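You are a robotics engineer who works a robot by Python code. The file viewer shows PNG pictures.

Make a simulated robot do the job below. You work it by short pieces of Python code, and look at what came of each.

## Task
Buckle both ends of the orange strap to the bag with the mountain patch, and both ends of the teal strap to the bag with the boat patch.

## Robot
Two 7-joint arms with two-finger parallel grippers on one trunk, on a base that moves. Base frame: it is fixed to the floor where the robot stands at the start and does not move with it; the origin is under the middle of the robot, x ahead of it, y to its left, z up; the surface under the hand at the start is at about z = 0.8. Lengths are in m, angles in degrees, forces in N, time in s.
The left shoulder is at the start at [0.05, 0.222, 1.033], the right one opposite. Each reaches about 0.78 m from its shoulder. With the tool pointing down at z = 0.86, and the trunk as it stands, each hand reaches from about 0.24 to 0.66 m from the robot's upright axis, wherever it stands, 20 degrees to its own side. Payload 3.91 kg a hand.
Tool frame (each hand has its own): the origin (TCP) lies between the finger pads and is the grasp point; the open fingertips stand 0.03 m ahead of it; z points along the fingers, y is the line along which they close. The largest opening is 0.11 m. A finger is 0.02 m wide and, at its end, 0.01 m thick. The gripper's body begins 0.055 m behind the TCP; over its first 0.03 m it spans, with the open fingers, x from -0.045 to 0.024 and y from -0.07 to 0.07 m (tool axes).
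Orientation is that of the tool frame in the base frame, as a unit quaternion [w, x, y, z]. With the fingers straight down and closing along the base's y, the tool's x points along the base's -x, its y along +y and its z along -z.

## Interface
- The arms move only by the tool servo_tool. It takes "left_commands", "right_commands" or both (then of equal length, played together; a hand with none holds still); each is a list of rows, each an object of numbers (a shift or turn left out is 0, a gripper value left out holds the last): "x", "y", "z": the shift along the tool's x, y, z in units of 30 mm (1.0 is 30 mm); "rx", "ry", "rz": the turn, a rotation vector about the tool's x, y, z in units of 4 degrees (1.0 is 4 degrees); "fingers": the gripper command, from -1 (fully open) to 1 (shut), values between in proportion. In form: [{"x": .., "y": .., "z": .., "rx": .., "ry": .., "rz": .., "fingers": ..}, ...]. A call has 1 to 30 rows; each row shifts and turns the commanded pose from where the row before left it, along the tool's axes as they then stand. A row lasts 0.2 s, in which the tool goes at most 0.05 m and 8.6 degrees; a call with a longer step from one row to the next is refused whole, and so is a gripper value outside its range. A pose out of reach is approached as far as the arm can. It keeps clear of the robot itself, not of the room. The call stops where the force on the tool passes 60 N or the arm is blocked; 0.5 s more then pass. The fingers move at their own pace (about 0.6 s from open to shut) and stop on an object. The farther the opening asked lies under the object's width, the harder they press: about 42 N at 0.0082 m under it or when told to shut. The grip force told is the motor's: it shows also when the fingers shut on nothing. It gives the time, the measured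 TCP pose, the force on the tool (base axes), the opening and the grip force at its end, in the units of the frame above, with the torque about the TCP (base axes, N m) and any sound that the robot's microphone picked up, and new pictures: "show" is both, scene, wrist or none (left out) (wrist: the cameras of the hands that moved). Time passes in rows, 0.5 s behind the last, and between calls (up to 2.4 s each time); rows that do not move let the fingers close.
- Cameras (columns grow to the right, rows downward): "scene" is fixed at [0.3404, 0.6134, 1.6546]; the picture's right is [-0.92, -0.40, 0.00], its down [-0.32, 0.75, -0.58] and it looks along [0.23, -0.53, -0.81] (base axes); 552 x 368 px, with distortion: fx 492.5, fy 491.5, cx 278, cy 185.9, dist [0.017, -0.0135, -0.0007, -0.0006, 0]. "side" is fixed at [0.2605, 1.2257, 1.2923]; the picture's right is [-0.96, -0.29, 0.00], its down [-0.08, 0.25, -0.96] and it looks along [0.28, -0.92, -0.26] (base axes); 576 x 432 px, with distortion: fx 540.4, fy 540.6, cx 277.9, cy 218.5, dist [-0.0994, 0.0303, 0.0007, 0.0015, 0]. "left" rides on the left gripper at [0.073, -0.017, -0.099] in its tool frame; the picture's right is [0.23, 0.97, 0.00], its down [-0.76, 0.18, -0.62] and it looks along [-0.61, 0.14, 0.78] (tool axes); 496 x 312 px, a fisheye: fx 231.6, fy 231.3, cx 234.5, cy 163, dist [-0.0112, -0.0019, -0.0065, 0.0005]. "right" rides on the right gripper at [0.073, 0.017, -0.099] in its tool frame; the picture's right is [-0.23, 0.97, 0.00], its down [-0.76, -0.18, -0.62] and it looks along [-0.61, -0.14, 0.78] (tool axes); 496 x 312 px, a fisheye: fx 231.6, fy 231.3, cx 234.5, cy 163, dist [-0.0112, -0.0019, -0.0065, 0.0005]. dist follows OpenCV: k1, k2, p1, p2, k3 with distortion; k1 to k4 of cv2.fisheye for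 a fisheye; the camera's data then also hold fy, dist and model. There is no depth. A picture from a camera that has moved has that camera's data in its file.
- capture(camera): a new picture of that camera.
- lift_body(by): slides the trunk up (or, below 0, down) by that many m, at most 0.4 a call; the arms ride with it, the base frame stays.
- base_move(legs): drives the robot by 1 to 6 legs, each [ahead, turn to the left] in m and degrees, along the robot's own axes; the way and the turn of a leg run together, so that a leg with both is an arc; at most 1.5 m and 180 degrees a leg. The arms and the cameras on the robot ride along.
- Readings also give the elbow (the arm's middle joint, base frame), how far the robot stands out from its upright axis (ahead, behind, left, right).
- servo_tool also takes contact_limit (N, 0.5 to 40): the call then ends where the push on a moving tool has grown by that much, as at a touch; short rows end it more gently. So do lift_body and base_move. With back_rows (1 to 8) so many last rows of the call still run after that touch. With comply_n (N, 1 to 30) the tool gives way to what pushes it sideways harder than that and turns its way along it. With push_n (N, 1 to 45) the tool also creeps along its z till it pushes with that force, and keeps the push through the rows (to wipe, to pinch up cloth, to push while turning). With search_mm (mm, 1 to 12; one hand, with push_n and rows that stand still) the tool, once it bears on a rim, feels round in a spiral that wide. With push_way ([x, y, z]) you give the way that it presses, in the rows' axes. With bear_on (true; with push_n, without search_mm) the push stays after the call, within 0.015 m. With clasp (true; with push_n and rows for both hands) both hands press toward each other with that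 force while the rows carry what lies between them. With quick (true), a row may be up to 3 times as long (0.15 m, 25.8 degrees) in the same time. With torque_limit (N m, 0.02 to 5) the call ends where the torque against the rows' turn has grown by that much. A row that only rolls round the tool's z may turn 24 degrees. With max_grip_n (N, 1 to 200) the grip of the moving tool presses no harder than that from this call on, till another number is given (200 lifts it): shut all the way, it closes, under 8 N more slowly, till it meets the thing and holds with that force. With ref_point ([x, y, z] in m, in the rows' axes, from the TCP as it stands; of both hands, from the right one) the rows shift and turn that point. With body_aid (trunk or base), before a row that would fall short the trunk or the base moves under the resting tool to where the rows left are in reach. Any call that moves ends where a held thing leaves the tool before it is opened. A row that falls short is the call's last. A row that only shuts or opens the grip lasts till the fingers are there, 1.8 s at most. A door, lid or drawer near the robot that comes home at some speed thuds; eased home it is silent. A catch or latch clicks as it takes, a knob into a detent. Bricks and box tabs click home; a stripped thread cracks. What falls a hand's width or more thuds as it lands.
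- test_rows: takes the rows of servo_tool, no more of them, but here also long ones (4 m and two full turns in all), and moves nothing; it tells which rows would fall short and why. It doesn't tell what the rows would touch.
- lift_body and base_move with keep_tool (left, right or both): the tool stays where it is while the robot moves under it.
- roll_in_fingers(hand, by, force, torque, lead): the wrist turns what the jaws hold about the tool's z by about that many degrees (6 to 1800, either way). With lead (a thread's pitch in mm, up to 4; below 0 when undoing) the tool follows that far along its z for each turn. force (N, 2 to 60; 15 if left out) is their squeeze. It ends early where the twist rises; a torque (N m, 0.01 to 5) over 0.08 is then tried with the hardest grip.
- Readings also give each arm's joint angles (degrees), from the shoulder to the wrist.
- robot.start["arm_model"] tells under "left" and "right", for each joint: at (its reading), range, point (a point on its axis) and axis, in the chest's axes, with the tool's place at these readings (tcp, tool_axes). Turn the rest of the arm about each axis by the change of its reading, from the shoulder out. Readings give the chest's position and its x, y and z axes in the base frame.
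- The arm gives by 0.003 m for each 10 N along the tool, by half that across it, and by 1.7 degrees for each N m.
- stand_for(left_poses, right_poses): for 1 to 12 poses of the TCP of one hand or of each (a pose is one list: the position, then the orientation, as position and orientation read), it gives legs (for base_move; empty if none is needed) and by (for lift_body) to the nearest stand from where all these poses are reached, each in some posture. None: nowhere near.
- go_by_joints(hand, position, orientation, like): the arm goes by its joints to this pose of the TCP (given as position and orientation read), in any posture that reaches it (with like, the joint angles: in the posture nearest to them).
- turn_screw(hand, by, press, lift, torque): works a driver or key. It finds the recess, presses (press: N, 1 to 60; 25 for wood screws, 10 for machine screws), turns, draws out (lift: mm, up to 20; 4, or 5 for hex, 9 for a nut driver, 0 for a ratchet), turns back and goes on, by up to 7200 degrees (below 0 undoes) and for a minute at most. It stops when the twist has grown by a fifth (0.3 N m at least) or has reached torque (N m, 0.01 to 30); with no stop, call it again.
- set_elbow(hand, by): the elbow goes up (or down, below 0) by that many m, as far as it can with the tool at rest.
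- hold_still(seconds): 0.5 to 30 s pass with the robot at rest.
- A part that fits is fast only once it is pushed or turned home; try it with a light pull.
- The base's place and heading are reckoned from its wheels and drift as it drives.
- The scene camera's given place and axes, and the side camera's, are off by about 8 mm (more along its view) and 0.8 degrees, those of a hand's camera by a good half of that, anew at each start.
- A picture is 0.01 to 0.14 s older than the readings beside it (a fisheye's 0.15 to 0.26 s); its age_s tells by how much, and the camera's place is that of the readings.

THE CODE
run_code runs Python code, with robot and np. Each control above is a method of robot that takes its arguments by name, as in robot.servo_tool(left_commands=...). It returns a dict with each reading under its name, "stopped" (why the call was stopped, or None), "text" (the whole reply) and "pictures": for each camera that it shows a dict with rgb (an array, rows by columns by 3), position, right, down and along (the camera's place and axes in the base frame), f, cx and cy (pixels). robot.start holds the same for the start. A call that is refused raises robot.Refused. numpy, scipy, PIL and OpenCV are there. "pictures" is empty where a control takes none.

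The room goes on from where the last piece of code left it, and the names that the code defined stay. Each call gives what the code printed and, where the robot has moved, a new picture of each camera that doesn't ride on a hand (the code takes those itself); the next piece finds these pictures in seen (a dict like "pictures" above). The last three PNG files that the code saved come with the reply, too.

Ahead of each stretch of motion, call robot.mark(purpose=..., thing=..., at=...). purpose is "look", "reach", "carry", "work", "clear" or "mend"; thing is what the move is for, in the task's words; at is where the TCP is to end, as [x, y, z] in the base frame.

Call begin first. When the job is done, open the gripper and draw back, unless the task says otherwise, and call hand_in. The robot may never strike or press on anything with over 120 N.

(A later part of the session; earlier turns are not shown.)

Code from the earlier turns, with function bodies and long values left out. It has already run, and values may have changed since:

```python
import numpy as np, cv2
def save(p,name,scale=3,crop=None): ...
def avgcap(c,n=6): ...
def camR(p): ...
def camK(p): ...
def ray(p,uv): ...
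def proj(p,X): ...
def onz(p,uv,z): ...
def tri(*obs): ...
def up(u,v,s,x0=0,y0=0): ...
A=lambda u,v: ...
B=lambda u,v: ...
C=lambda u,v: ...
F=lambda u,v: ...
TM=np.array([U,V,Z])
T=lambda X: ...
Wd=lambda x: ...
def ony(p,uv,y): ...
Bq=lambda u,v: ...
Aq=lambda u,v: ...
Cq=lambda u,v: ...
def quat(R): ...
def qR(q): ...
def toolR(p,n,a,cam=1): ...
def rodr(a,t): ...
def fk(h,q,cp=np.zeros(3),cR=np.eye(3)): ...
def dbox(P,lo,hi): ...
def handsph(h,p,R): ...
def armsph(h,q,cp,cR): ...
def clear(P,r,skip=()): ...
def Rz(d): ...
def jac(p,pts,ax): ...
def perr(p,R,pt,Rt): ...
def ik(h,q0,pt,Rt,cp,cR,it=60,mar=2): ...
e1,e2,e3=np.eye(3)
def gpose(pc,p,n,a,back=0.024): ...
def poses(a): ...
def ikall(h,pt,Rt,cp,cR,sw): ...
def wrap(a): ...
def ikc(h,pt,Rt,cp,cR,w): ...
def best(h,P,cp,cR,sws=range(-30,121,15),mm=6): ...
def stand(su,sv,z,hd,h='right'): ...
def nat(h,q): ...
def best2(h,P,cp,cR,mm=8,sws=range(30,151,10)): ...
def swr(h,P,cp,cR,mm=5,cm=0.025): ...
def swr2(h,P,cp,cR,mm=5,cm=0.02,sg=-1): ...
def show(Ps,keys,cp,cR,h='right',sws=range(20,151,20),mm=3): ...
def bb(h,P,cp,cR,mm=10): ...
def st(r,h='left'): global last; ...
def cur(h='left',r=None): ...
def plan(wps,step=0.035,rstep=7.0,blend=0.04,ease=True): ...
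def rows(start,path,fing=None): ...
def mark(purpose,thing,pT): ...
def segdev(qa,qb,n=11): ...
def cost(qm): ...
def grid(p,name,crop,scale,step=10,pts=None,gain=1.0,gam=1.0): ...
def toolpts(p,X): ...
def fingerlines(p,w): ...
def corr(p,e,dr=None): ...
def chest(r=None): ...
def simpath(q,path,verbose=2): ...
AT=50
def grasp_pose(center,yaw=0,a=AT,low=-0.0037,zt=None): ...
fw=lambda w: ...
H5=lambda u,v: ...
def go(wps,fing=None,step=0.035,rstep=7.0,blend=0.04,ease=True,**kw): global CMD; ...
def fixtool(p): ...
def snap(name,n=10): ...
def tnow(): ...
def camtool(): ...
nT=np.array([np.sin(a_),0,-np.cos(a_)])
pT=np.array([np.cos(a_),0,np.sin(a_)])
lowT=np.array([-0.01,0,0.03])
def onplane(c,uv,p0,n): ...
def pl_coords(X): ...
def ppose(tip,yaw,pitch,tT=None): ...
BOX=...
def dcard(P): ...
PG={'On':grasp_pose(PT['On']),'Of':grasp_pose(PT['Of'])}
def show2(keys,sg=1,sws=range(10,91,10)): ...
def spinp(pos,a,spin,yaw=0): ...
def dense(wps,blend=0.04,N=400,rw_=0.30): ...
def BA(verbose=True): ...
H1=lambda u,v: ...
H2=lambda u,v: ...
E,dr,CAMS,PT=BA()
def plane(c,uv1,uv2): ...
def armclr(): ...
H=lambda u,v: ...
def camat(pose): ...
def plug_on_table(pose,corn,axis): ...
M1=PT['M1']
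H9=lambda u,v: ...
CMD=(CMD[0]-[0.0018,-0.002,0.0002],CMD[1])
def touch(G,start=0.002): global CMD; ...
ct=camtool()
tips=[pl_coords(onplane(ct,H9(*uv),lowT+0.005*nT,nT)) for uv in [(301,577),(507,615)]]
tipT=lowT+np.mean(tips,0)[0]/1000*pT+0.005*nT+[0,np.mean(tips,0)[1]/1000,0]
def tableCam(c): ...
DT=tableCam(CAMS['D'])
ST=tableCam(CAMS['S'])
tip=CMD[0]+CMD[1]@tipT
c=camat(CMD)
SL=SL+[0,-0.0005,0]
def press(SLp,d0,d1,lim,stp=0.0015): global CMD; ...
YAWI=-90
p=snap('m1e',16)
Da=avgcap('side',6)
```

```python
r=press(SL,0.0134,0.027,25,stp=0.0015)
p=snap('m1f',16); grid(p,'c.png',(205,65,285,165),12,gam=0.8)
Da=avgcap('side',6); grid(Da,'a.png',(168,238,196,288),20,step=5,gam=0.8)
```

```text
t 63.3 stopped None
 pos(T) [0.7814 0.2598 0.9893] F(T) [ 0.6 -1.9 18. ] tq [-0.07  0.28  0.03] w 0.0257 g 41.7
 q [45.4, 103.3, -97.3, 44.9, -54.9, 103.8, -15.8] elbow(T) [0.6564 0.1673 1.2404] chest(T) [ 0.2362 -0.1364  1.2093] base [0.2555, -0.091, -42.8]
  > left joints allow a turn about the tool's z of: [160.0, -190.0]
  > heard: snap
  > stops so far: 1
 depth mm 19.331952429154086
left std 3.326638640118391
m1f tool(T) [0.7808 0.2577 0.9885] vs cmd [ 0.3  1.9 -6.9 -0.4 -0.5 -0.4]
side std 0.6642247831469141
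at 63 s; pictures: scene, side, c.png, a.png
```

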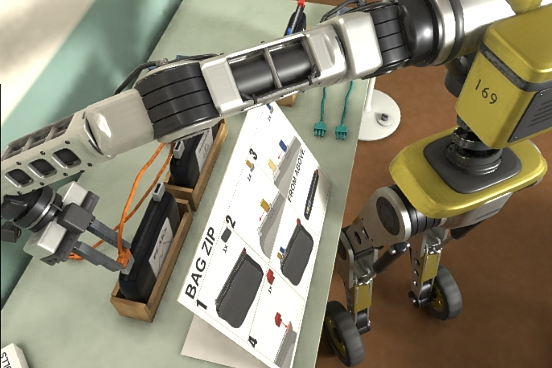

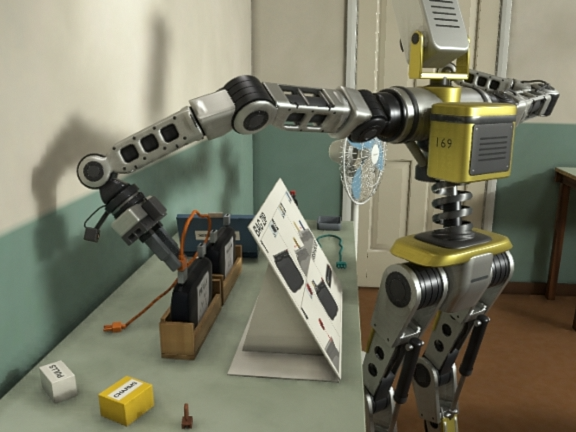

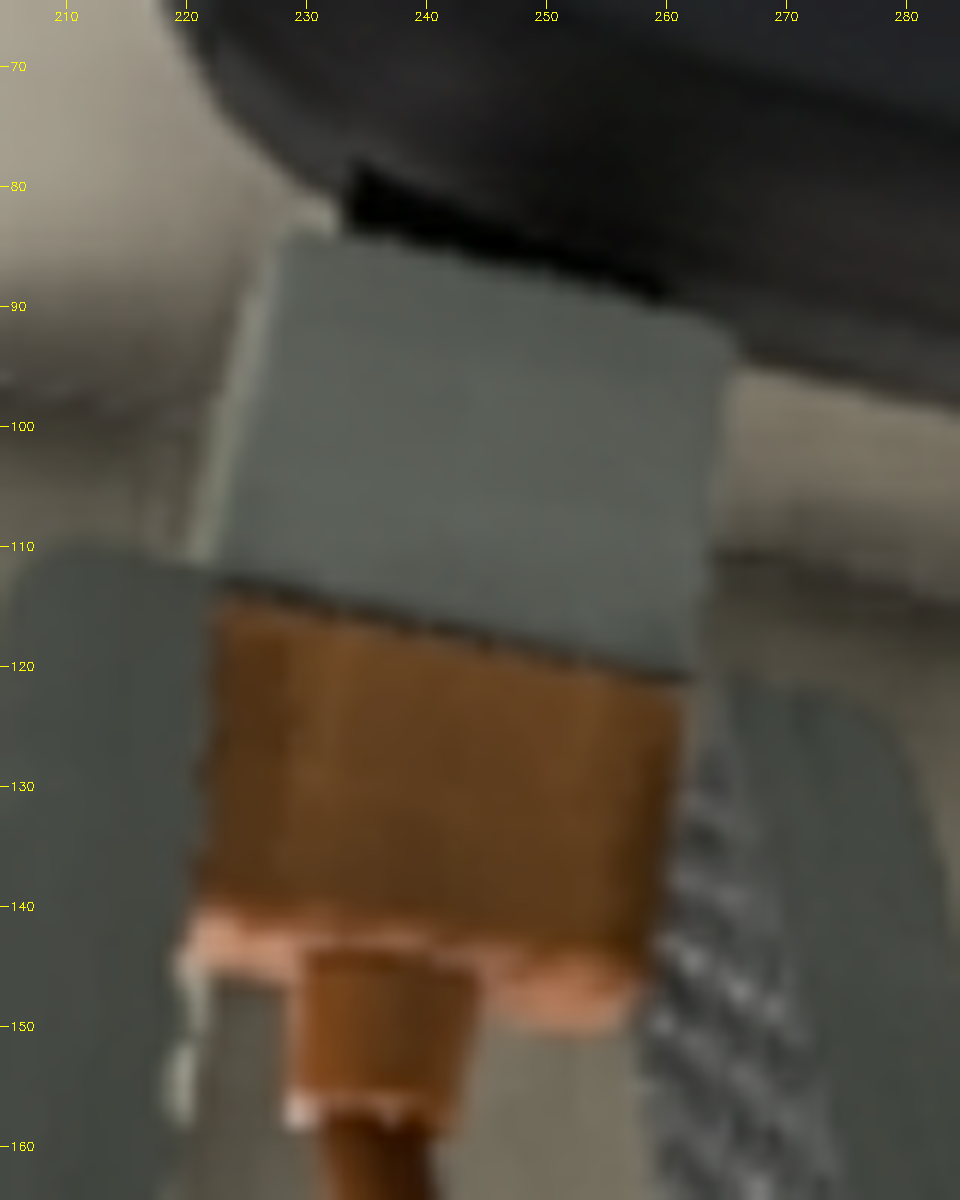

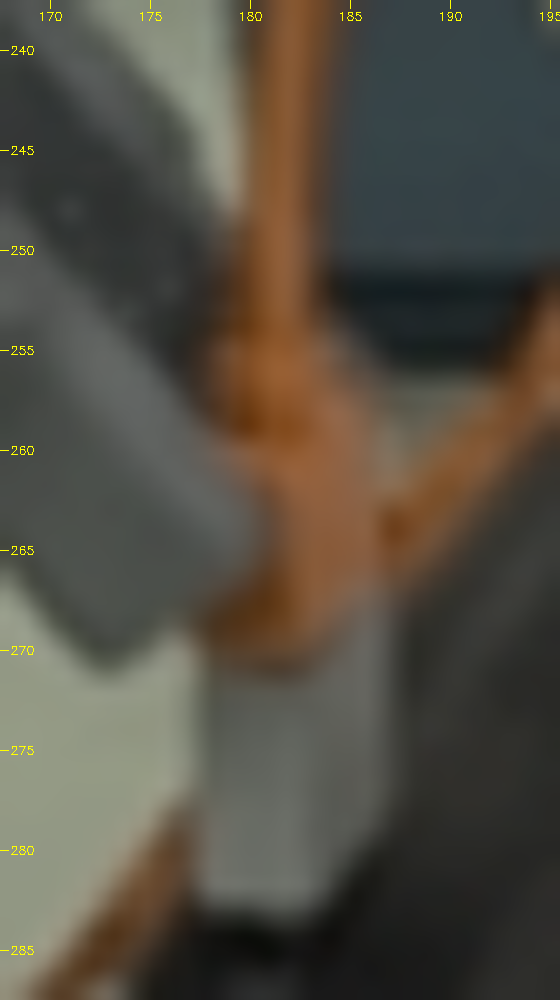

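```python
def tug(SLp,seat):
    global CMD
    path=[ppose(SLp-[0,0,d],YAWI,90) for d in (seat+0.004,seat,seat-0.0015,seat-0.003)]
    r=robot.servo_tool(left_commands=rows(CMD,path)+[{},{}]); st(r); CMD=path[-1]
    print(' depth mm',(ppose(SLp,YAWI,90)[0][2]-T(r['left_position'])[2])*1000); return r
mark('work','orange strap, first plug: light pull to try the latch',ppose(SL-[0,0,0.016],-90,90)[0])
r=tug(SL,0.019)
p=snap('m1g',16); grid(p,'c.png',(205,65,285,165),8,gam=0.8)
Da=avgcap('side',6); Sa=avgcap('scene',6)
grid(Da,'a.png',(80,170,280,370),6,step=20,gam=0.7); save(p,'b.png',3)
```

```text
t 64.6 stopped None
 pos(T) [0.7818 0.2587 0.9918] F(T) [ 0.2 -0.3 -2.3] tq [ 0.05 -0.11 -0.01] w 0.0257 g 42.1
 q [45.2, 105.2, -95.7, 47.7, -55.6, 103.0, -14.7] elbow(T) [0.6533 0.1677 1.2465] chest(T) [ 0.238  -0.1347  1.2082] base [0.2555, -0.0909, -42.8]
  > left joints allow a turn about the tool's z of: [160.0, -190.0]
  > stops so far: 1
 depth mm 16.83195242915403
left std 3.6791382481957227
m1g tool(T) [0.7817 0.2569 0.9917] vs cmd [-0.6  2.8  0.9 -0.4  0.3 -0. ]
side std 0.6645966697059035
scene std 0.6808698974784356
at 65 s; pictures: scene, side, c.png, a.png, b.png
```

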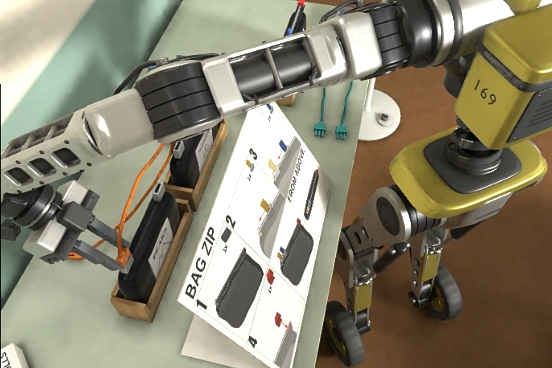

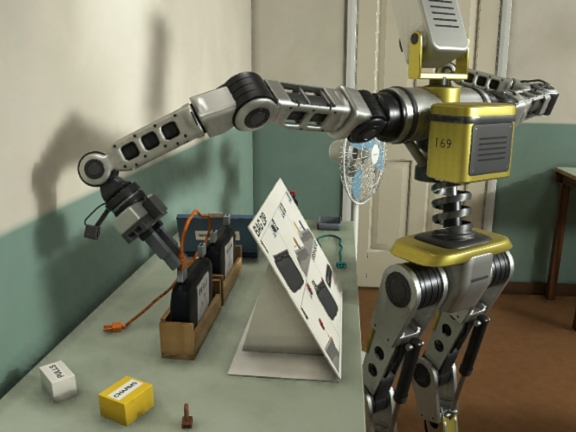

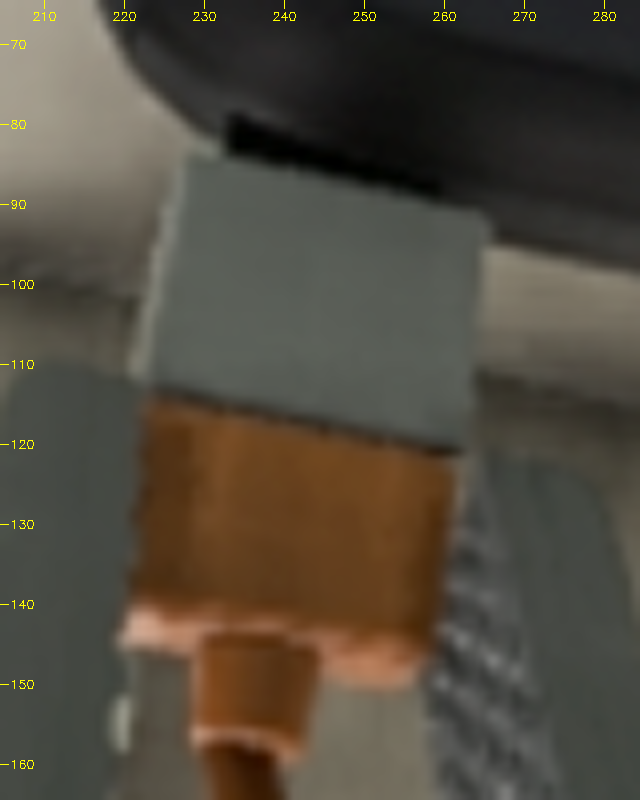

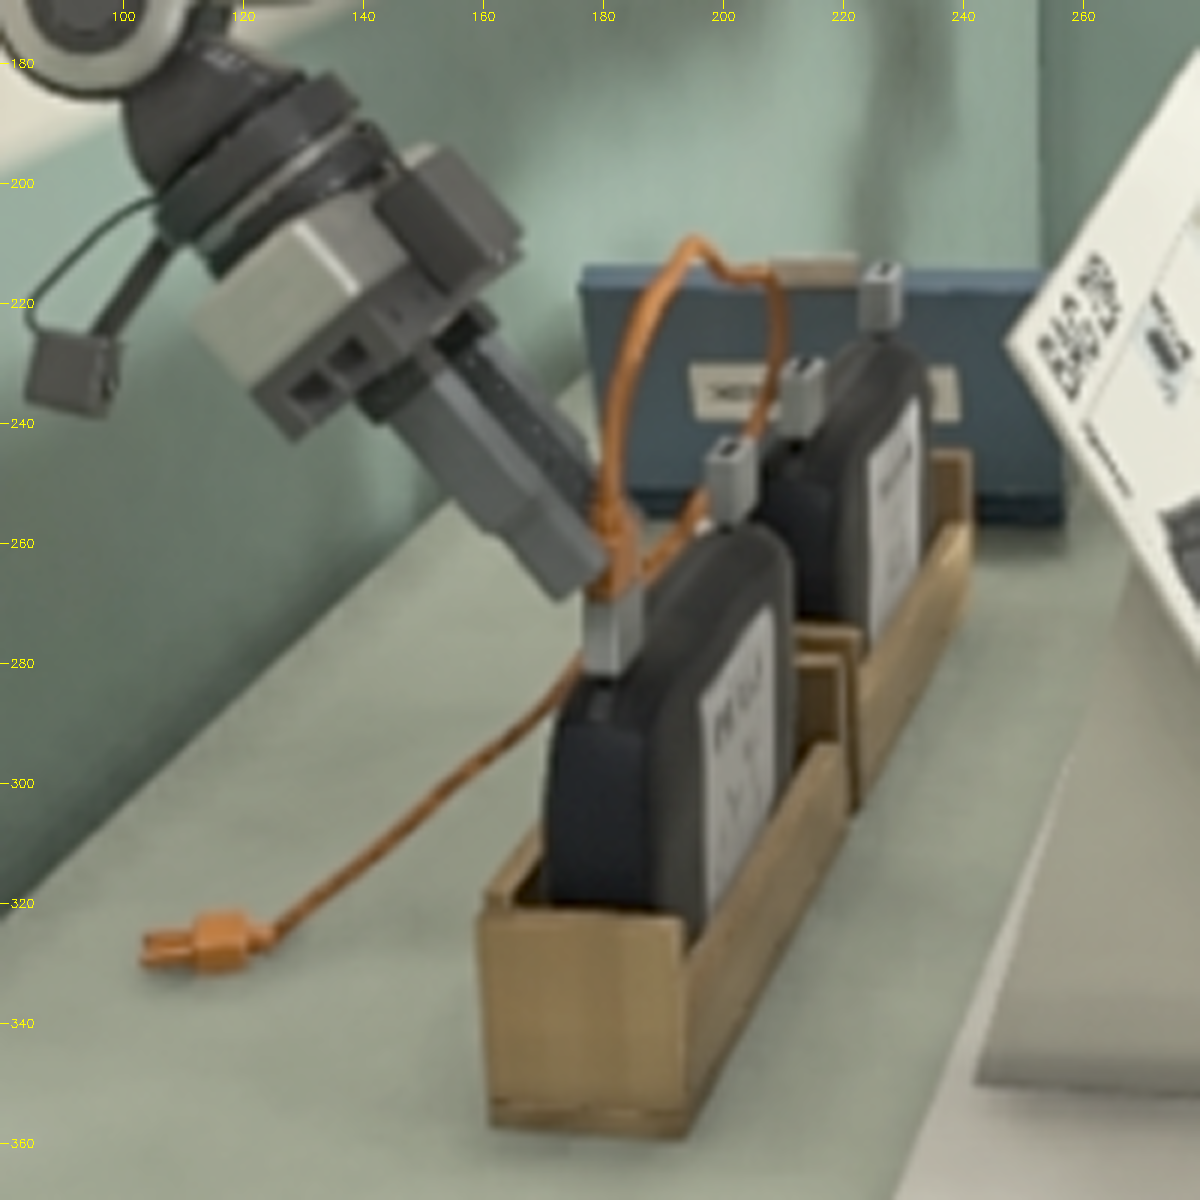

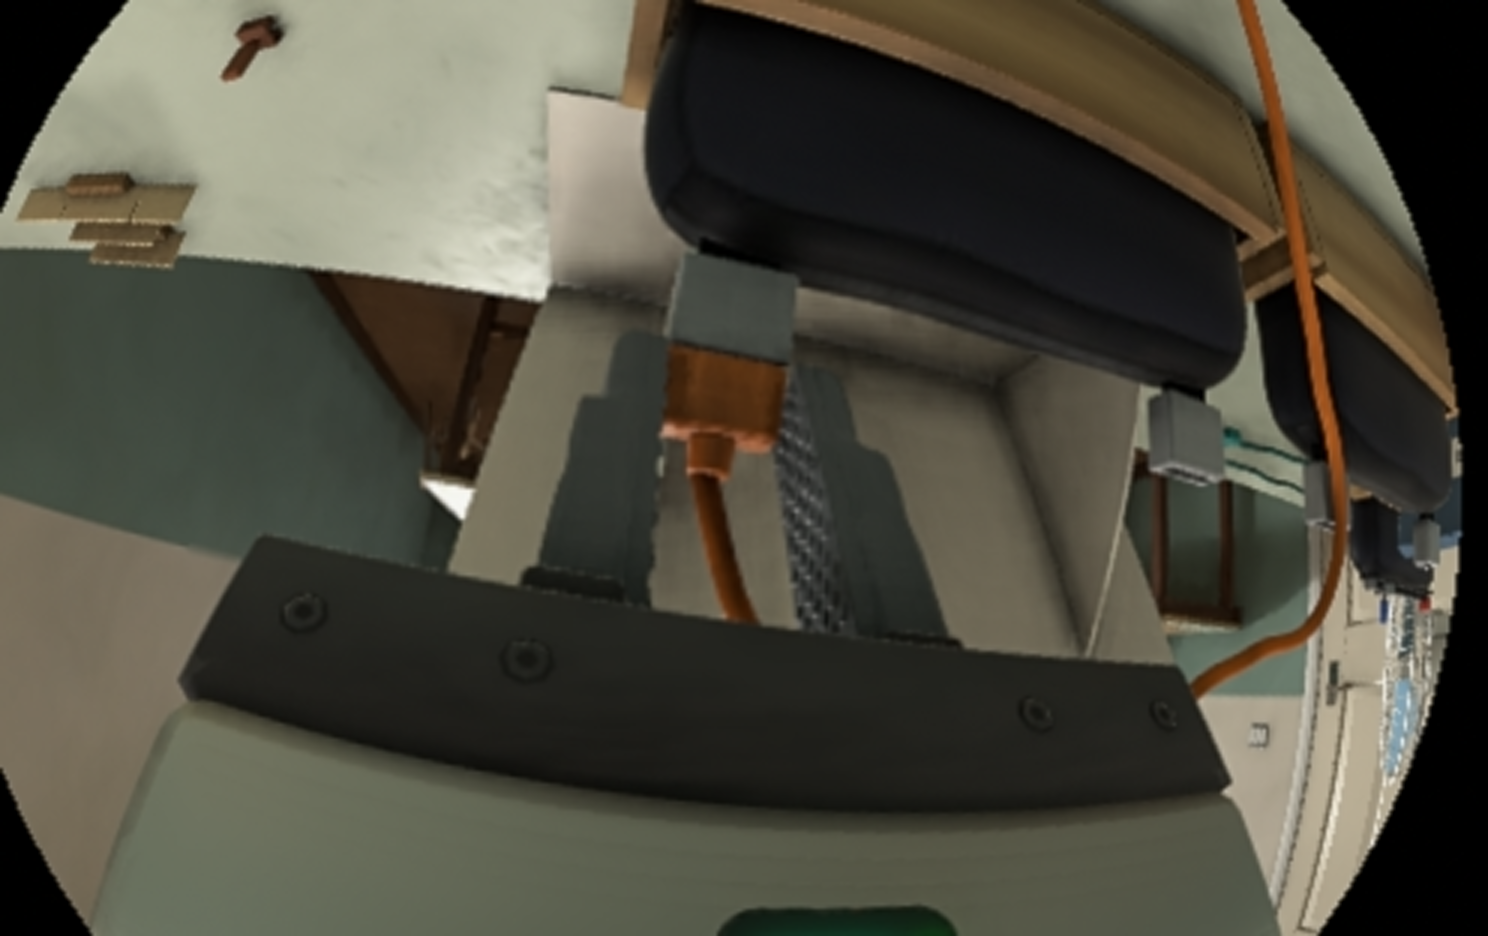

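```python
grid(Da,'a.png',(95,305,145,345),22,step=5,gam=0.8); grid(Sa,'b.png',(40,120,200,290),7,step=20,gam=0.8)
H6=lambda u,v:up(u,v,6,80,170)
for uv,z in (((143,933),0.805),((141,960),0.805),((222,928),0.81),((275,938),0.805)): print(onz(DT,H6(*uv),z))
```

```text
[0.9495 0.2027 0.805 ]
[0.9417 0.2218 0.805 ]
[0.9195 0.2048 0.81  ]
[0.903 0.2   0.805]
at 65 s; pictures: a.png, b.png
```

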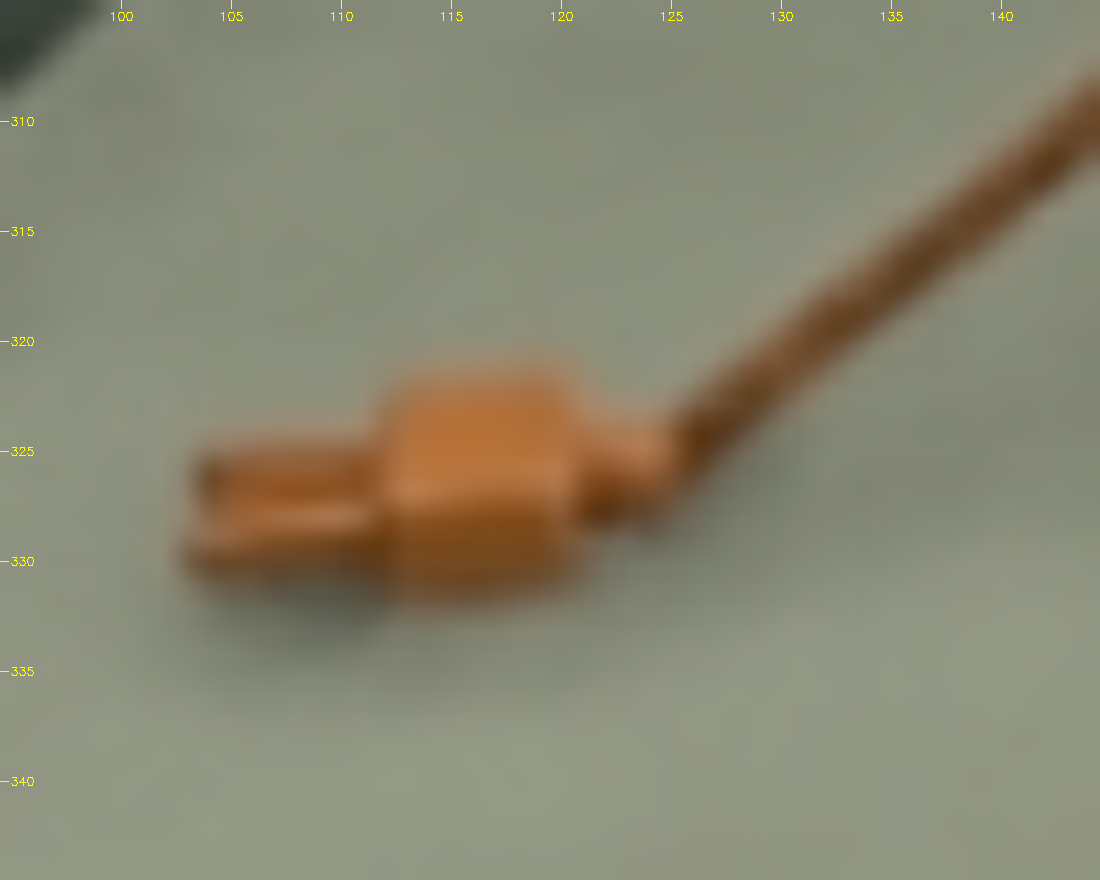

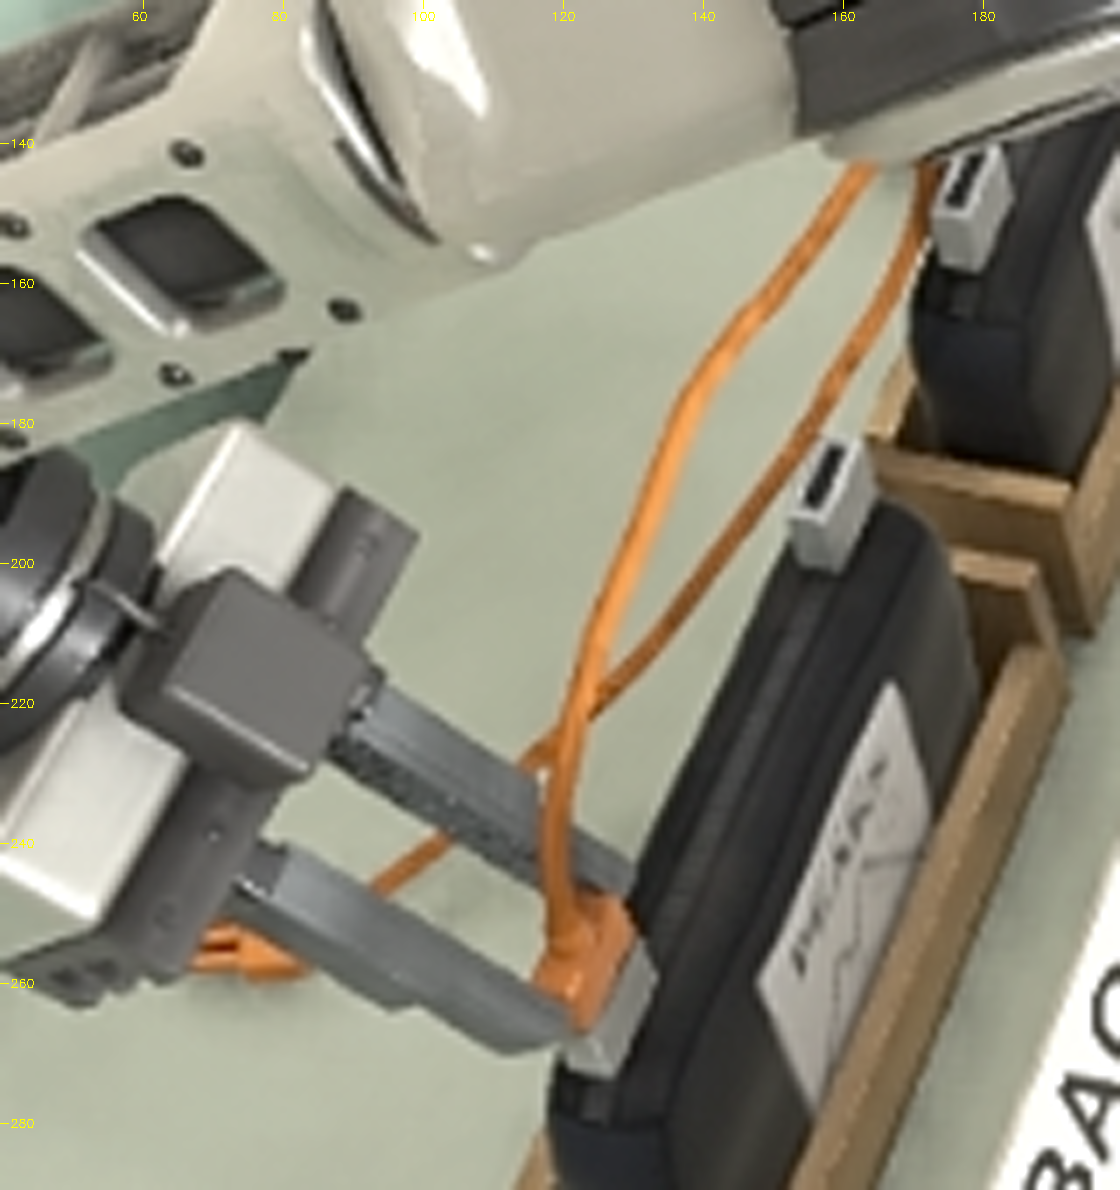

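```python
def resamp(pts,n=400):
    pts=np.array(pts,float); s=np.r_[0,np.cumsum(np.linalg.norm(np.diff(pts,axis=0),axis=1))]; t=np.linspace(0,s[-1],n)
    return np.array([np.interp(t,s,pts[:,k]) for k in range(pts.shape[1])]).T
def curve3d(cA,ptsA,cB,ptsB):
    rb=[ray(cB,uv)[1] for uv in resamp(ptsB)]; rb=np.array(rb); out=[]
    for uv in ptsA:
        o,d=ray(cA,uv); n=np.cross(d,cB['position']-o); f=rb@n; idx=np.where(f[:-1]*f[1:]<=0)[0]; sol=[]
        for i in idx:
            t=np.linalg.lstsq(np.c_[d,-rb[i]],cB['position']-o,rcond=None)[0]; sol.append((o+t[0]*d).round(3))
        out.append(sol)
    return out
sd=[H6(*uv) for uv in [(607,510),(608,440),(620,370),(645,305),(675,258),(694,240),(712,258),(725,274),(765,276),(778,300),(780,340),(772,390),(755,440),(700,505),(650,570),(578,660),(530,715),(470,770),(400,830),(330,890),(278,935)]]
H7=lambda u,v:up(u,v,7,40,120)
sc=[H7(*uv) for uv in [(568,930),(553,850),(565,750),(598,640),(640,520),(690,400),(740,330),(800,250),(860,165),(930,170),(915,245),(870,320),(815,410),(750,510),(680,600),(600,700),(530,765),(440,845),(375,890)]]
for s_ in curve3d(ST,sc,DT,sd): print(s_)
cp,cR=chest()
def ppose(tip,yaw,pitch,tT=None,a=None):
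    Q=Rz(yaw)@rodr(e1,-np.radians(pitch)); R=toolR(Q@e2,Q@e3,AT if a is None else a); return np.array(tip,float)-R@(tipT if tT is None else tT),R
def tipfor(a,p=0.032,n=0.005):
    a=np.radians(a); return lowT+p*np.array([np.cos(a),0,np.sin(a)])+n*np.array([np.sin(a),0,-np.cos(a)])
for a in (25,32,40):
    PG['g%d'%a]=grasp_pose([0.9195,0.205],-68,a=a,low=-0.007); PG['i%d'%a]=ppose([0.759,0.117,0.94],-90,90,tipfor(a,0.036),a)
    print('hand',a,clear(*handsph('left',*PG['g%d'%a])),clear(*handsph('left',*PG['i%d'%a])))
    show2(('g%d'%a,'i%d'%a),sws=range(0,81,20))
```

```text
[array([0.713, 0.302, 1.077]), array([0.791, 0.231, 0.912])]
[array([0.759, 0.252, 1.003]), array([0.728, 0.282, 1.068]), array([0.818, 0.197, 0.881])]
[array([0.762, 0.234, 1.014]), array([0.745, 0.25 , 1.048]), array([0.84 , 0.157, 0.856])]
[array([0.774, 0.197, 0.999]), array([0.752, 0.22 , 1.042]), array([0.855, 0.112, 0.838])]
[array([0.792, 0.147, 0.97 ]), array([0.756, 0.189, 1.04 ]), array([0.869, 0.059, 0.819])]
[array([0.812, 0.088, 0.935]), array([0.759, 0.154, 1.039]), array([0.88 , 0.004, 0.803])]
[array([0.761, 0.126, 1.029]), array([ 0.87 , -0.018,  0.813])]
[array([0.765, 0.088, 1.011]), array([ 0.855, -0.04 ,  0.831])]
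[array([0.765, 0.052, 1.001]), array([ 0.84 , -0.062,  0.851])]
[array([0.766, 0.019, 0.961]), array([ 0.789, -0.017,  0.913])]
[array([0.762, 0.044, 0.961]), array([0.776, 0.021, 0.929])]
[array([0.744, 0.099, 1.003]), array([0.782, 0.044, 0.922])]
[array([0.737, 0.142, 1.026]), array([0.789, 0.07 , 0.914])]
[array([0.736, 0.178, 1.036]), array([0.802, 0.095, 0.897])]
[array([0.735, 0.211, 1.05 ]), array([0.819, 0.114, 0.875])]
[array([0.775, 0.204, 0.982]), array([0.737, 0.244, 1.06 ]), array([0.836, 0.141, 0.859])]
[array([0.853, 0.157, 0.845])]
[array([0.876, 0.178, 0.827])]
[array([0.895, 0.188, 0.811])]
hand 25 (np.float64(0.040668320921047586), 'bagM') (np.float64(0.022386104234529948), 'wall')
g25 [0.9097 0.201  0.8321]
   0 [145.  75. 126.  75.  52.   3. -58.] 21 0.038 M2 elb [0.705 0.1   1.252]
   0 [-35. 105. -54.  75.  52.   3. -58.] 31 0.038 M2 elb [0.705 0.1   1.252]
   20 [ 17. 101. -89.  75. -84.  10.  63.] 46 0.033 M2 elb [0.675 0.147 1.243]
   40 [  71.  105. -125.   75.  -99.   23.   62.] 22 0.033 M2 elb [0.641 0.185 1.217]
   60 [  99.  113. -136.   75. -109.   35.   56.] 11 0.033 card elb [0.608 0.208 1.178]
   80 [ -63.   58.   44.   75. -119.   46.   48.] 3 -0.01 card elb [0.579 0.215 1.129]
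   80 [ 117.  122. -136.   75. -119.   46.   48.] 11 -0.01 card elb [0.579 0.215 1.13 ]
i25 [0.7854 0.117  0.9796]
hand 32 (np.float64(0.022022737241430057), 'bagM') (np.float64(0.03413022620325438), 'wall')
g32 [0.9061 0.1996 0.8314]
   0 [ 146.   75.  125.   81.  161.   11. -167.] 3 0.019 M2 elb [0.704 0.102 1.253]
   0 [ -34.  105.  -55.   81.  161.   11. -167.] 3 0.019 M2 elb [0.704 0.102 1.253]
   20 [  22.  101.  -95.   81. -148.   13.  125.] 16 0.015 M2 elb [0.671 0.152 1.244]
   40 [  73.  107. -129.   81. -130.   22.   91.] 18 0.005 M2 elb [0.633 0.191 1.217]
   60 [  99.  115. -138.   81. -129.   32.   73.] 9 0.005 M2 elb [0.596 0.215 1.175]
   80 [ -64.   55.   43.   81. -132.   42.   59.] 2 -0.021 card elb [0.563 0.221 1.125]
   80 [ 116.  125. -137.   81. -132.   42.   59.] 10 -0.021 card elb [0.563 0.221 1.125]
i32 [0.7847 0.117  0.9834]
   0 [-55. 114. -33.  54. -15. 105. -14.] 10 0.12 card elb [0.726 0.048 1.258]
   20 [-42. 106. -27.  54. -30. 109.  -5.] 6 0.118 card elb [0.712 0.085 1.251]
hand 40 (np.float64(-0.004837780008680466), 'M2') (np.float64(0.05104234641695941), 'wall')
g40 [0.9022 0.198  0.8301]
   40 [  78.  108. -135.   85. -160.   27.  119.] 4 -0.011 M2 elb [0.627 0.197 1.21 ]
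   60 [ 101.  118. -141.   85. -152.   32.   93.] 6 -0.021 M2 elb [0.585 0.22  1.168]
   80 [ -63.   52.   40.   85. -150.   39.   72.] 3 -0.043 card elb [0.548 0.225 1.116]
   80 [ 117.  128. -140.   85. -150.   39.   72.] 7 -0.043 card elb [0.548 0.225 1.116]
i40 [0.7834 0.117  0.9876]
   0 [138.  62. 135.  64. -14.  95. -13.] 12 0.138 card elb [0.717 0.048 1.293]
   0 [-42. 118. -45.  64. -14.  95. -13.] 20 0.138 card elb [0.717 0.048 1.293]
   20 [156.  70. 136.  64. -29.  99.  -3.] 11 0.136 card elb [0.701 0.093 1.285]
   20 [-24. 110. -44.  64. -29.  99.  -3.] 16 0.136 card elb [0.701 0.093 1.285]
   40 [  4. 103. -53.  64. -45. 105.   6.] 10 0.127 card elb [0.684 0.131 1.262]
at 65 s; pictures: none, as the robot has not moved
```

```python
CORD=resamp([[0.759,0.26,0.985],[0.759,0.252,1.003],[0.755,0.22,1.035],[0.756,0.189,1.04],[0.759,0.154,1.039],[0.761,0.126,1.029],[0.765,0.088,1.011],[0.765,0.052,1.001],[0.766,0.019,0.961],[0.776,0.021,0.929],[0.782,0.044,0.922],[0.789,0.07,0.914],[0.802,0.095,0.897],[0.819,0.114,0.875],[0.836,0.141,0.859],[0.853,0.157,0.845],[0.876,0.178,0.827],[0.895,0.19,0.811]],80)
BOX['M1']=([0.752,0.245,0.92],[0.767,0.275,0.987])
def simpath(q,path,verbose=2):
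    cp,cR=chest(); out=[]
    for i,(p,R) in enumerate(path):
        q,e=ik('left',q,p,R,cp,cR,mar=1); P_,r_=armsph('left',q,cp,cR); c=clear(P_[20:],r_[20:]); ca=clear(P_[:20],r_[:20])
        cc=(np.linalg.norm(P_[:,None]-CORD[None],axis=2)-r_[:,None]).min() if CORD is not None else 1
        out.append(q)
        if verbose and (i%verbose==0 or i==len(path)-1): print(i,p.round(3),q.round(0),'err %.4f'%e,'hand %.3f %s'%c,'arm %.3f %s'%ca,'cord %.3f'%cc,'elb',fk('left',q,cp,cR)[2][3].round(3))
    return out
G=grasp_pose([0.9195,0.205],-68,a=15,low=-0.0095); pre=(G[0]+[-0.004,0,0.04],G[1])
W=[(CMD[0]-0.035*CMD[1][:,2]+[0.005,0,0],CMD[1]),(np.array([0.865,0.235,0.99]),toolR(Rz(-78)@e2,e3,-8)),pre]
path=plan([CMD]+W,step=0.03,rstep=7); qs=simpath(last['left_joint angles'],path,1)
print(robot.test_rows(left_commands=rows(CMD,path))['text'])
print('--- then'); G1=grasp_pose([0.925,0.25],-15,a=15,low=-0.0095); G2=grasp_pose([0.925,0.25],-15,a=50,low=-0.0035)
q2=simpath(qs[-1],plan([pre,G,G1,G2],blend=0),2)
```

```text
0 [0.792 0.26  1.003] [ 45. 104. -93.  43. -57. 106. -17.] err 0.0000 hand 0.065 wall arm 0.061 wall cord 0.062 elb [0.657 0.167 1.243]
1 [0.814 0.256 1.013] [ 45. 102. -87.  38. -60. 107. -15.] err 0.0000 hand 0.045 wall arm 0.050 wall cord 0.082 elb [0.662 0.162 1.24 ]
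2 [0.828 0.251 1.009] [ 46. 105. -87.  42. -59. 101. -10.] err 0.0000 hand 0.038 wall arm 0.054 wall cord 0.084 elb [0.654 0.169 1.248]
3 [0.839 0.246 1.003] [ 48. 108. -87.  48. -58.  94.  -5.] err 0.0000 hand 0.035 wall arm 0.062 wall cord 0.084 elb [0.644 0.177 1.256]
4 [0.851 0.241 0.997] [ 50. 110. -88.  53. -57.  87.  -1.] err 0.0000 hand 0.034 wall arm 0.071 wall cord 0.083 elb [0.634 0.184 1.263]
5 [0.862 0.236 0.987] [ 51. 112. -89.  58. -57.  78.   4.] err 0.0000 hand 0.034 wall arm 0.080 wall cord 0.080 elb [0.626 0.189 1.268]
6 [0.874 0.228 0.965] [ 52. 113. -92.  64. -58.  68.   9.] err 0.0000 hand 0.035 wall arm 0.089 wall cord 0.075 elb [0.622 0.192 1.268]
7 [0.884 0.221 0.939] [ 52. 112. -96.  67. -59.  58.  15.] err 0.0000 hand 0.036 wall arm 0.096 wall cord 0.076 elb [0.625 0.191 1.264]
8 [0.894 0.213 0.912] [ 52. 110. -99.  70. -61.  48.  21.] err 0.0000 hand 0.038 wall arm 0.102 wall cord 0.069 elb [0.631 0.188 1.258]
9 [0.904 0.206 0.886] [  50.  108. -102.   71.  -64.   38.   28.] err 0.0000 hand 0.041 wall arm 0.093 M1 cord 0.047 elb [0.641 0.181 1.251]
10 [0.908 0.202 0.872] [  49.  106. -103.   72.  -66.   33.   33.] err 0.0000 hand 0.042 wall arm 0.085 M1 cord 0.036 elb [0.647 0.177 1.246]
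every row is in reach
--- then
0 [0.91  0.202 0.855] [  50.  103. -106.   69.  -63.   31.   32.] err 0.0000 hand 0.041 wall arm 0.076 M1 cord 0.028 elb [0.655 0.171 1.236]
2 [0.914 0.209 0.832] [  49.   98. -110.   63.  -59.   30.   39.] err 0.0000 hand 0.043 wall arm 0.070 M1 cord 0.018 elb [0.669 0.157 1.218]
4 [0.917 0.22  0.832] [  47.   96. -109.   60.  -60.   34.   53.] err 0.0000 hand 0.052 wall arm 0.075 M1 cord 0.023 elb [0.674 0.151 1.212]
6 [0.92  0.23  0.832] [  46.   94. -108.   54.  -59.   38.   64.] err 0.0000 hand 0.054 wall arm 0.079 M1 cord 0.027 elb [0.68  0.144 1.203]
8 [0.922 0.241 0.832] [  45.   90. -109.   47.  -55.   43.   73.] err 0.0000 hand 0.044 wall arm 0.066 wall cord 0.029 elb [0.687 0.134 1.191]
10 [0.922 0.239 0.831] [  47.   91. -107.   55.  -82.   43.  100.] err 0.0000 hand 0.046 wall arm 0.073 wall cord 0.021 elb [0.687 0.134 1.193]
12 [0.921 0.234 0.829] [  47.   88. -106.   61. -107.   50.  123.] err 0.0000 hand 0.051 table arm 0.056 M2 cord 0.010 elb [0.692 0.126 1.185]
14 [0.92  0.231 0.828] [  47.   84. -107.   61. -119.   58.  134.] err 0.0000 hand 0.037 table arm 0.039 M2 cord 0.001 elb [0.698 0.113 1.171]
at 65 s; pictures: scene, side
```

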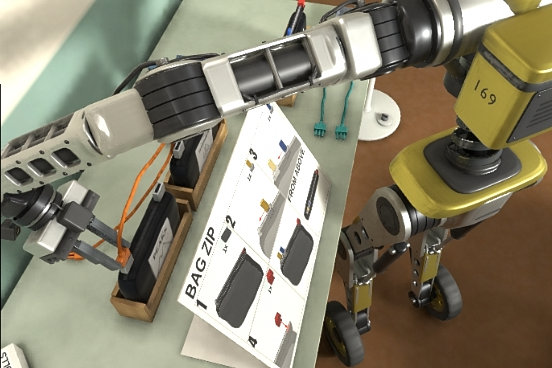

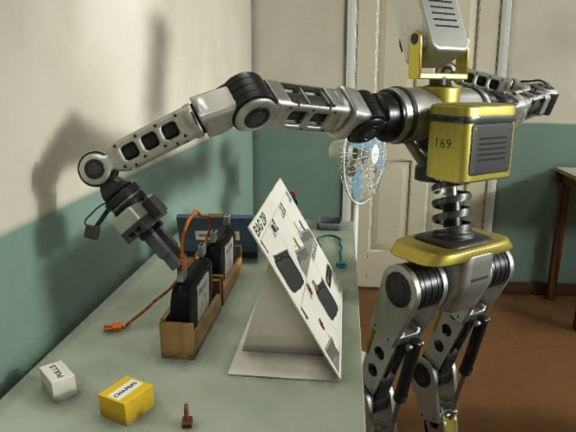

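```python
mark('clear','orange strap, first plug',W[0][0])
r=robot.servo_tool(left_commands=[{'fingers':fw(0.042)}]); print(r['left_width'])
mark('reach','orange strap, second plug',G[0])
r=go(W,step=0.03,rstep=7); armclr()
p=snap('o2pre',12); save(p,'a.png',3); grid(p,'b.png',(170,90,300,200),10,gam=0.8)
```

```text
0.0414
t 67.9 stopped None
 pos(T) [0.9101 0.2016 0.8724] F(T) [-0.4 -1.2 -0.6] tq [ 0.    0.01 -0.02] w 0.0414 g 0.0
 q [46.0, 106.2, -100.8, 71.7, -64.7, 32.9, 32.4] elbow(T) [0.6465 0.1744 1.2457] chest(T) [ 0.238  -0.1343  1.204 ] base [0.2555, -0.0909, -42.8]
  > left joints allow a turn about the tool's z of: [210.0, -220.0]
  > stops so far: 1
 err mm/deg [-1.7  0.5 -0.1 -0.3  0.1  0.3]
 clearance arm (np.float64(0.08574271952177319), 'M1') hand (np.float64(0.03995603035218955), 'wall')
left std 5.185743575752638
o2pre tool(T) [0.9104 0.2029 0.8735] vs cmd [-2.  -0.8 -1.3 -0.2  0.3  0.1]
at 68 s; pictures: scene, side, a.png, b.png
```

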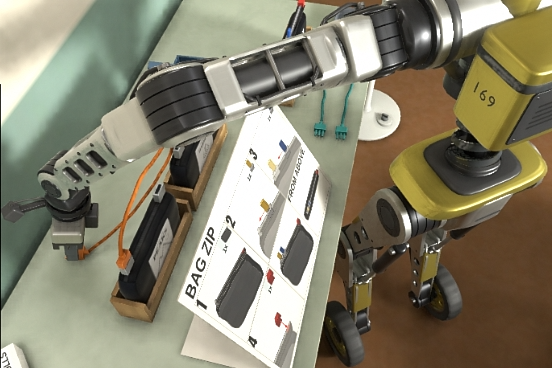

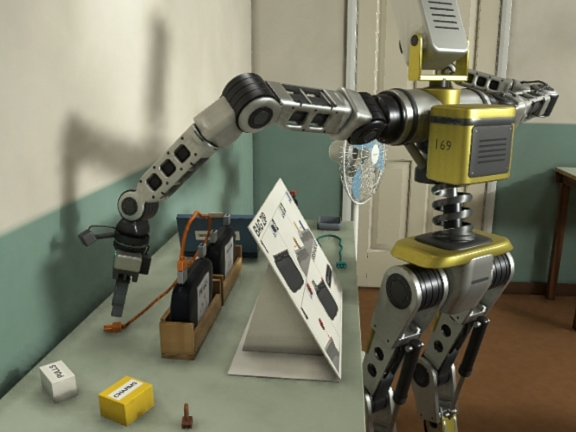

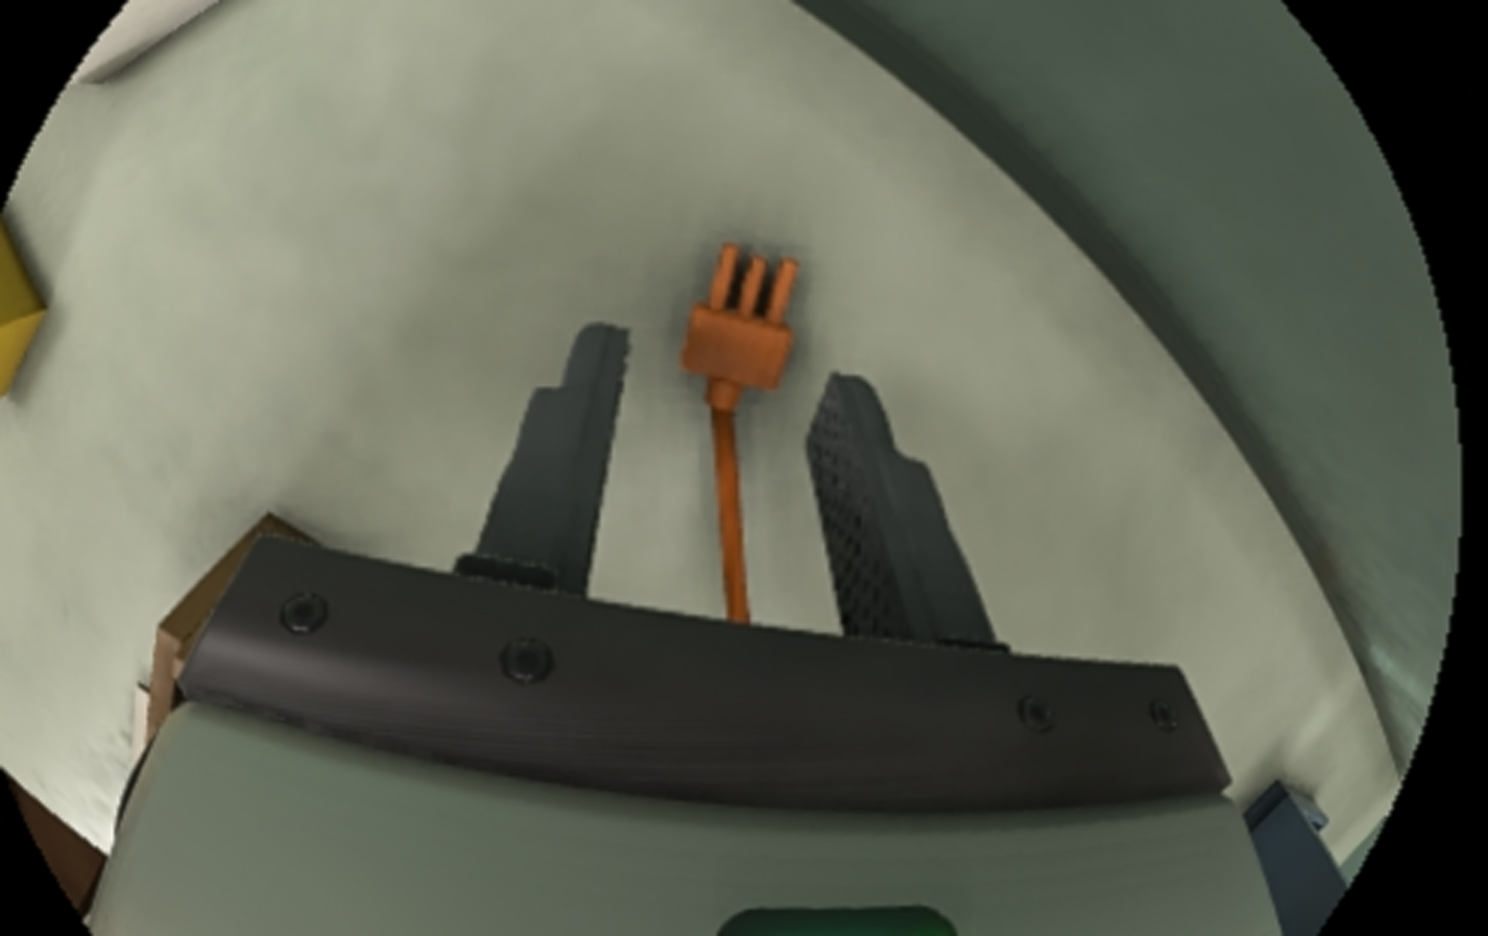

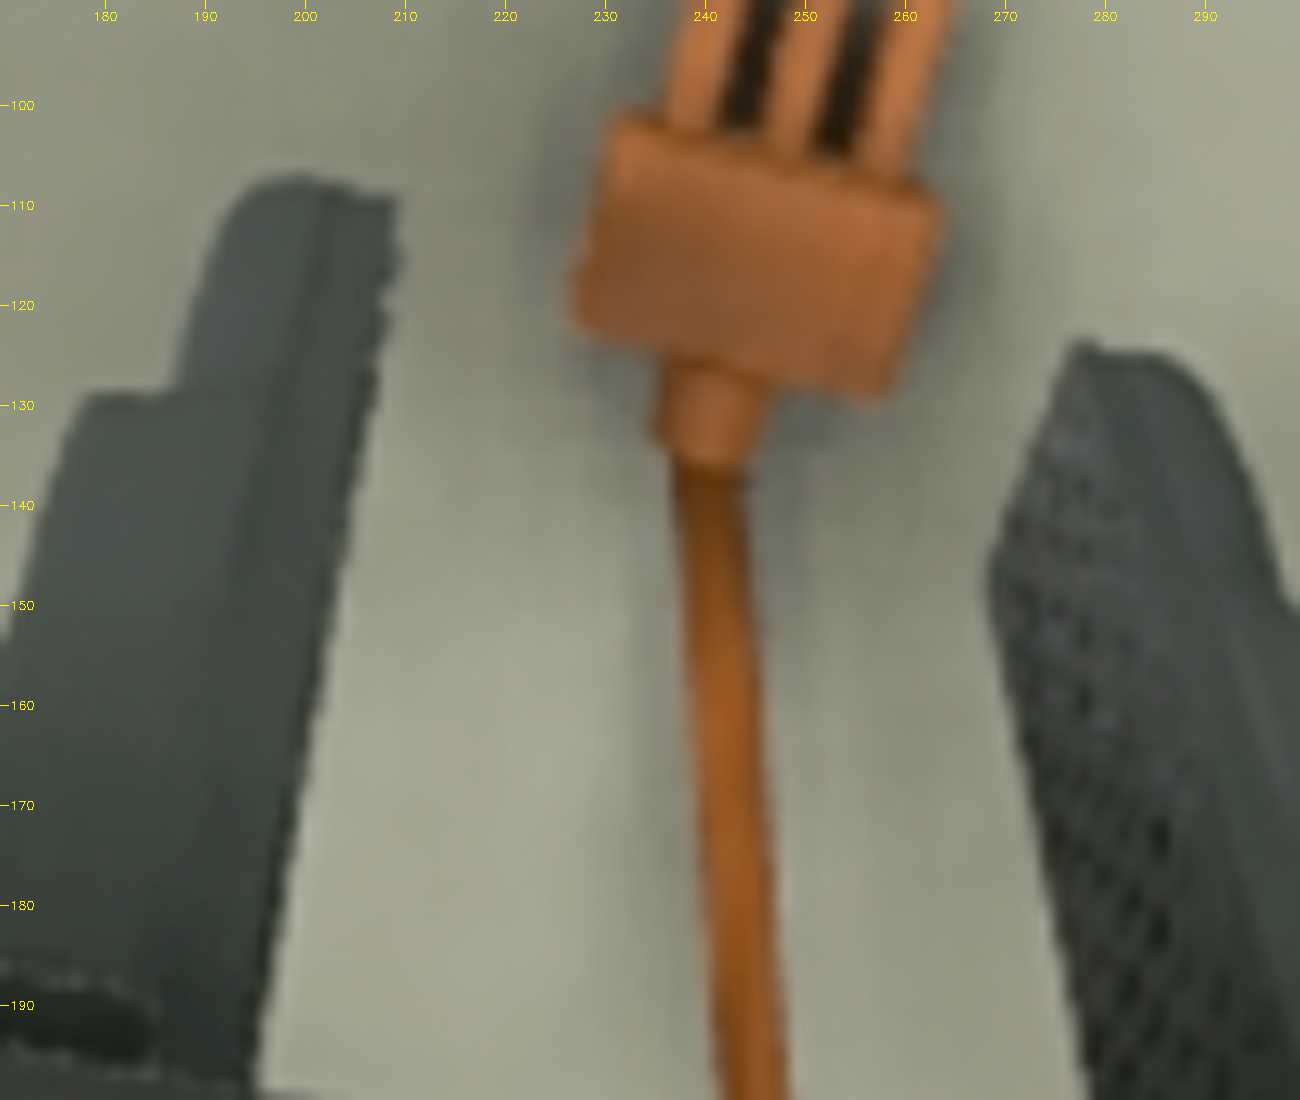

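```python
Hb=lambda u,v:up(u,v,10,170,90)
ce,yw=plug_on_table(CMD,[Hb(*uv) for uv in [(614,112),(948,197),(890,405),(562,330)]],[F(757,258),Hb(705,470)])
yw0=yw-0.7
G=grasp_pose(ce,yw0,a=15,low=-0.0085); print(G[0],yw0)
r=go([(G[0]+[0,0,0.0005],G[1])],fing=fw(0.038),step=0.012,rstep=4); armclr()
p=snap('o2low',12); grid(p,'b.png',(170,70,300,180),8,gam=0.8)
```

```text
centre [0.9207 0.2007 0.8095] w 0.026760948310990462 yaw -69.51523463847242 -67.58680658791967
[0.9145 0.1984 0.8323] -69.25102061319605
t 69.2 stopped None
 pos(T) [0.9165 0.1979 0.8344] F(T) [-0.3 -0.5 -0.3] tq [-0.02  0.01  0.01] w 0.0375 g 0.0
 q [46.5, 99.4, -107.0, 65.7, -58.0, 28.4, 28.0] elbow(T) [0.6659 0.1591 1.2201] chest(T) [ 0.2382 -0.1342  1.204 ] base [0.2555, -0.0909, -42.8]
  > left joints allow a turn about the tool's z of: [200.0, -150.0]
  > stops so far: 1
 err mm/deg [-1.9  0.5 -1.6 -0.2  0.1 -0.1]
 clearance arm (np.float64(0.06992143659126476), 'M1') hand (np.float64(0.034678517795936246), 'wall')
left std 4.782857509121512
o2low tool(T) [0.9145 0.1979 0.8323] vs cmd [-0.   0.4  0.5 -0.2  0.3 -0.3]
at 69 s; pictures: scene, side, b.png
```

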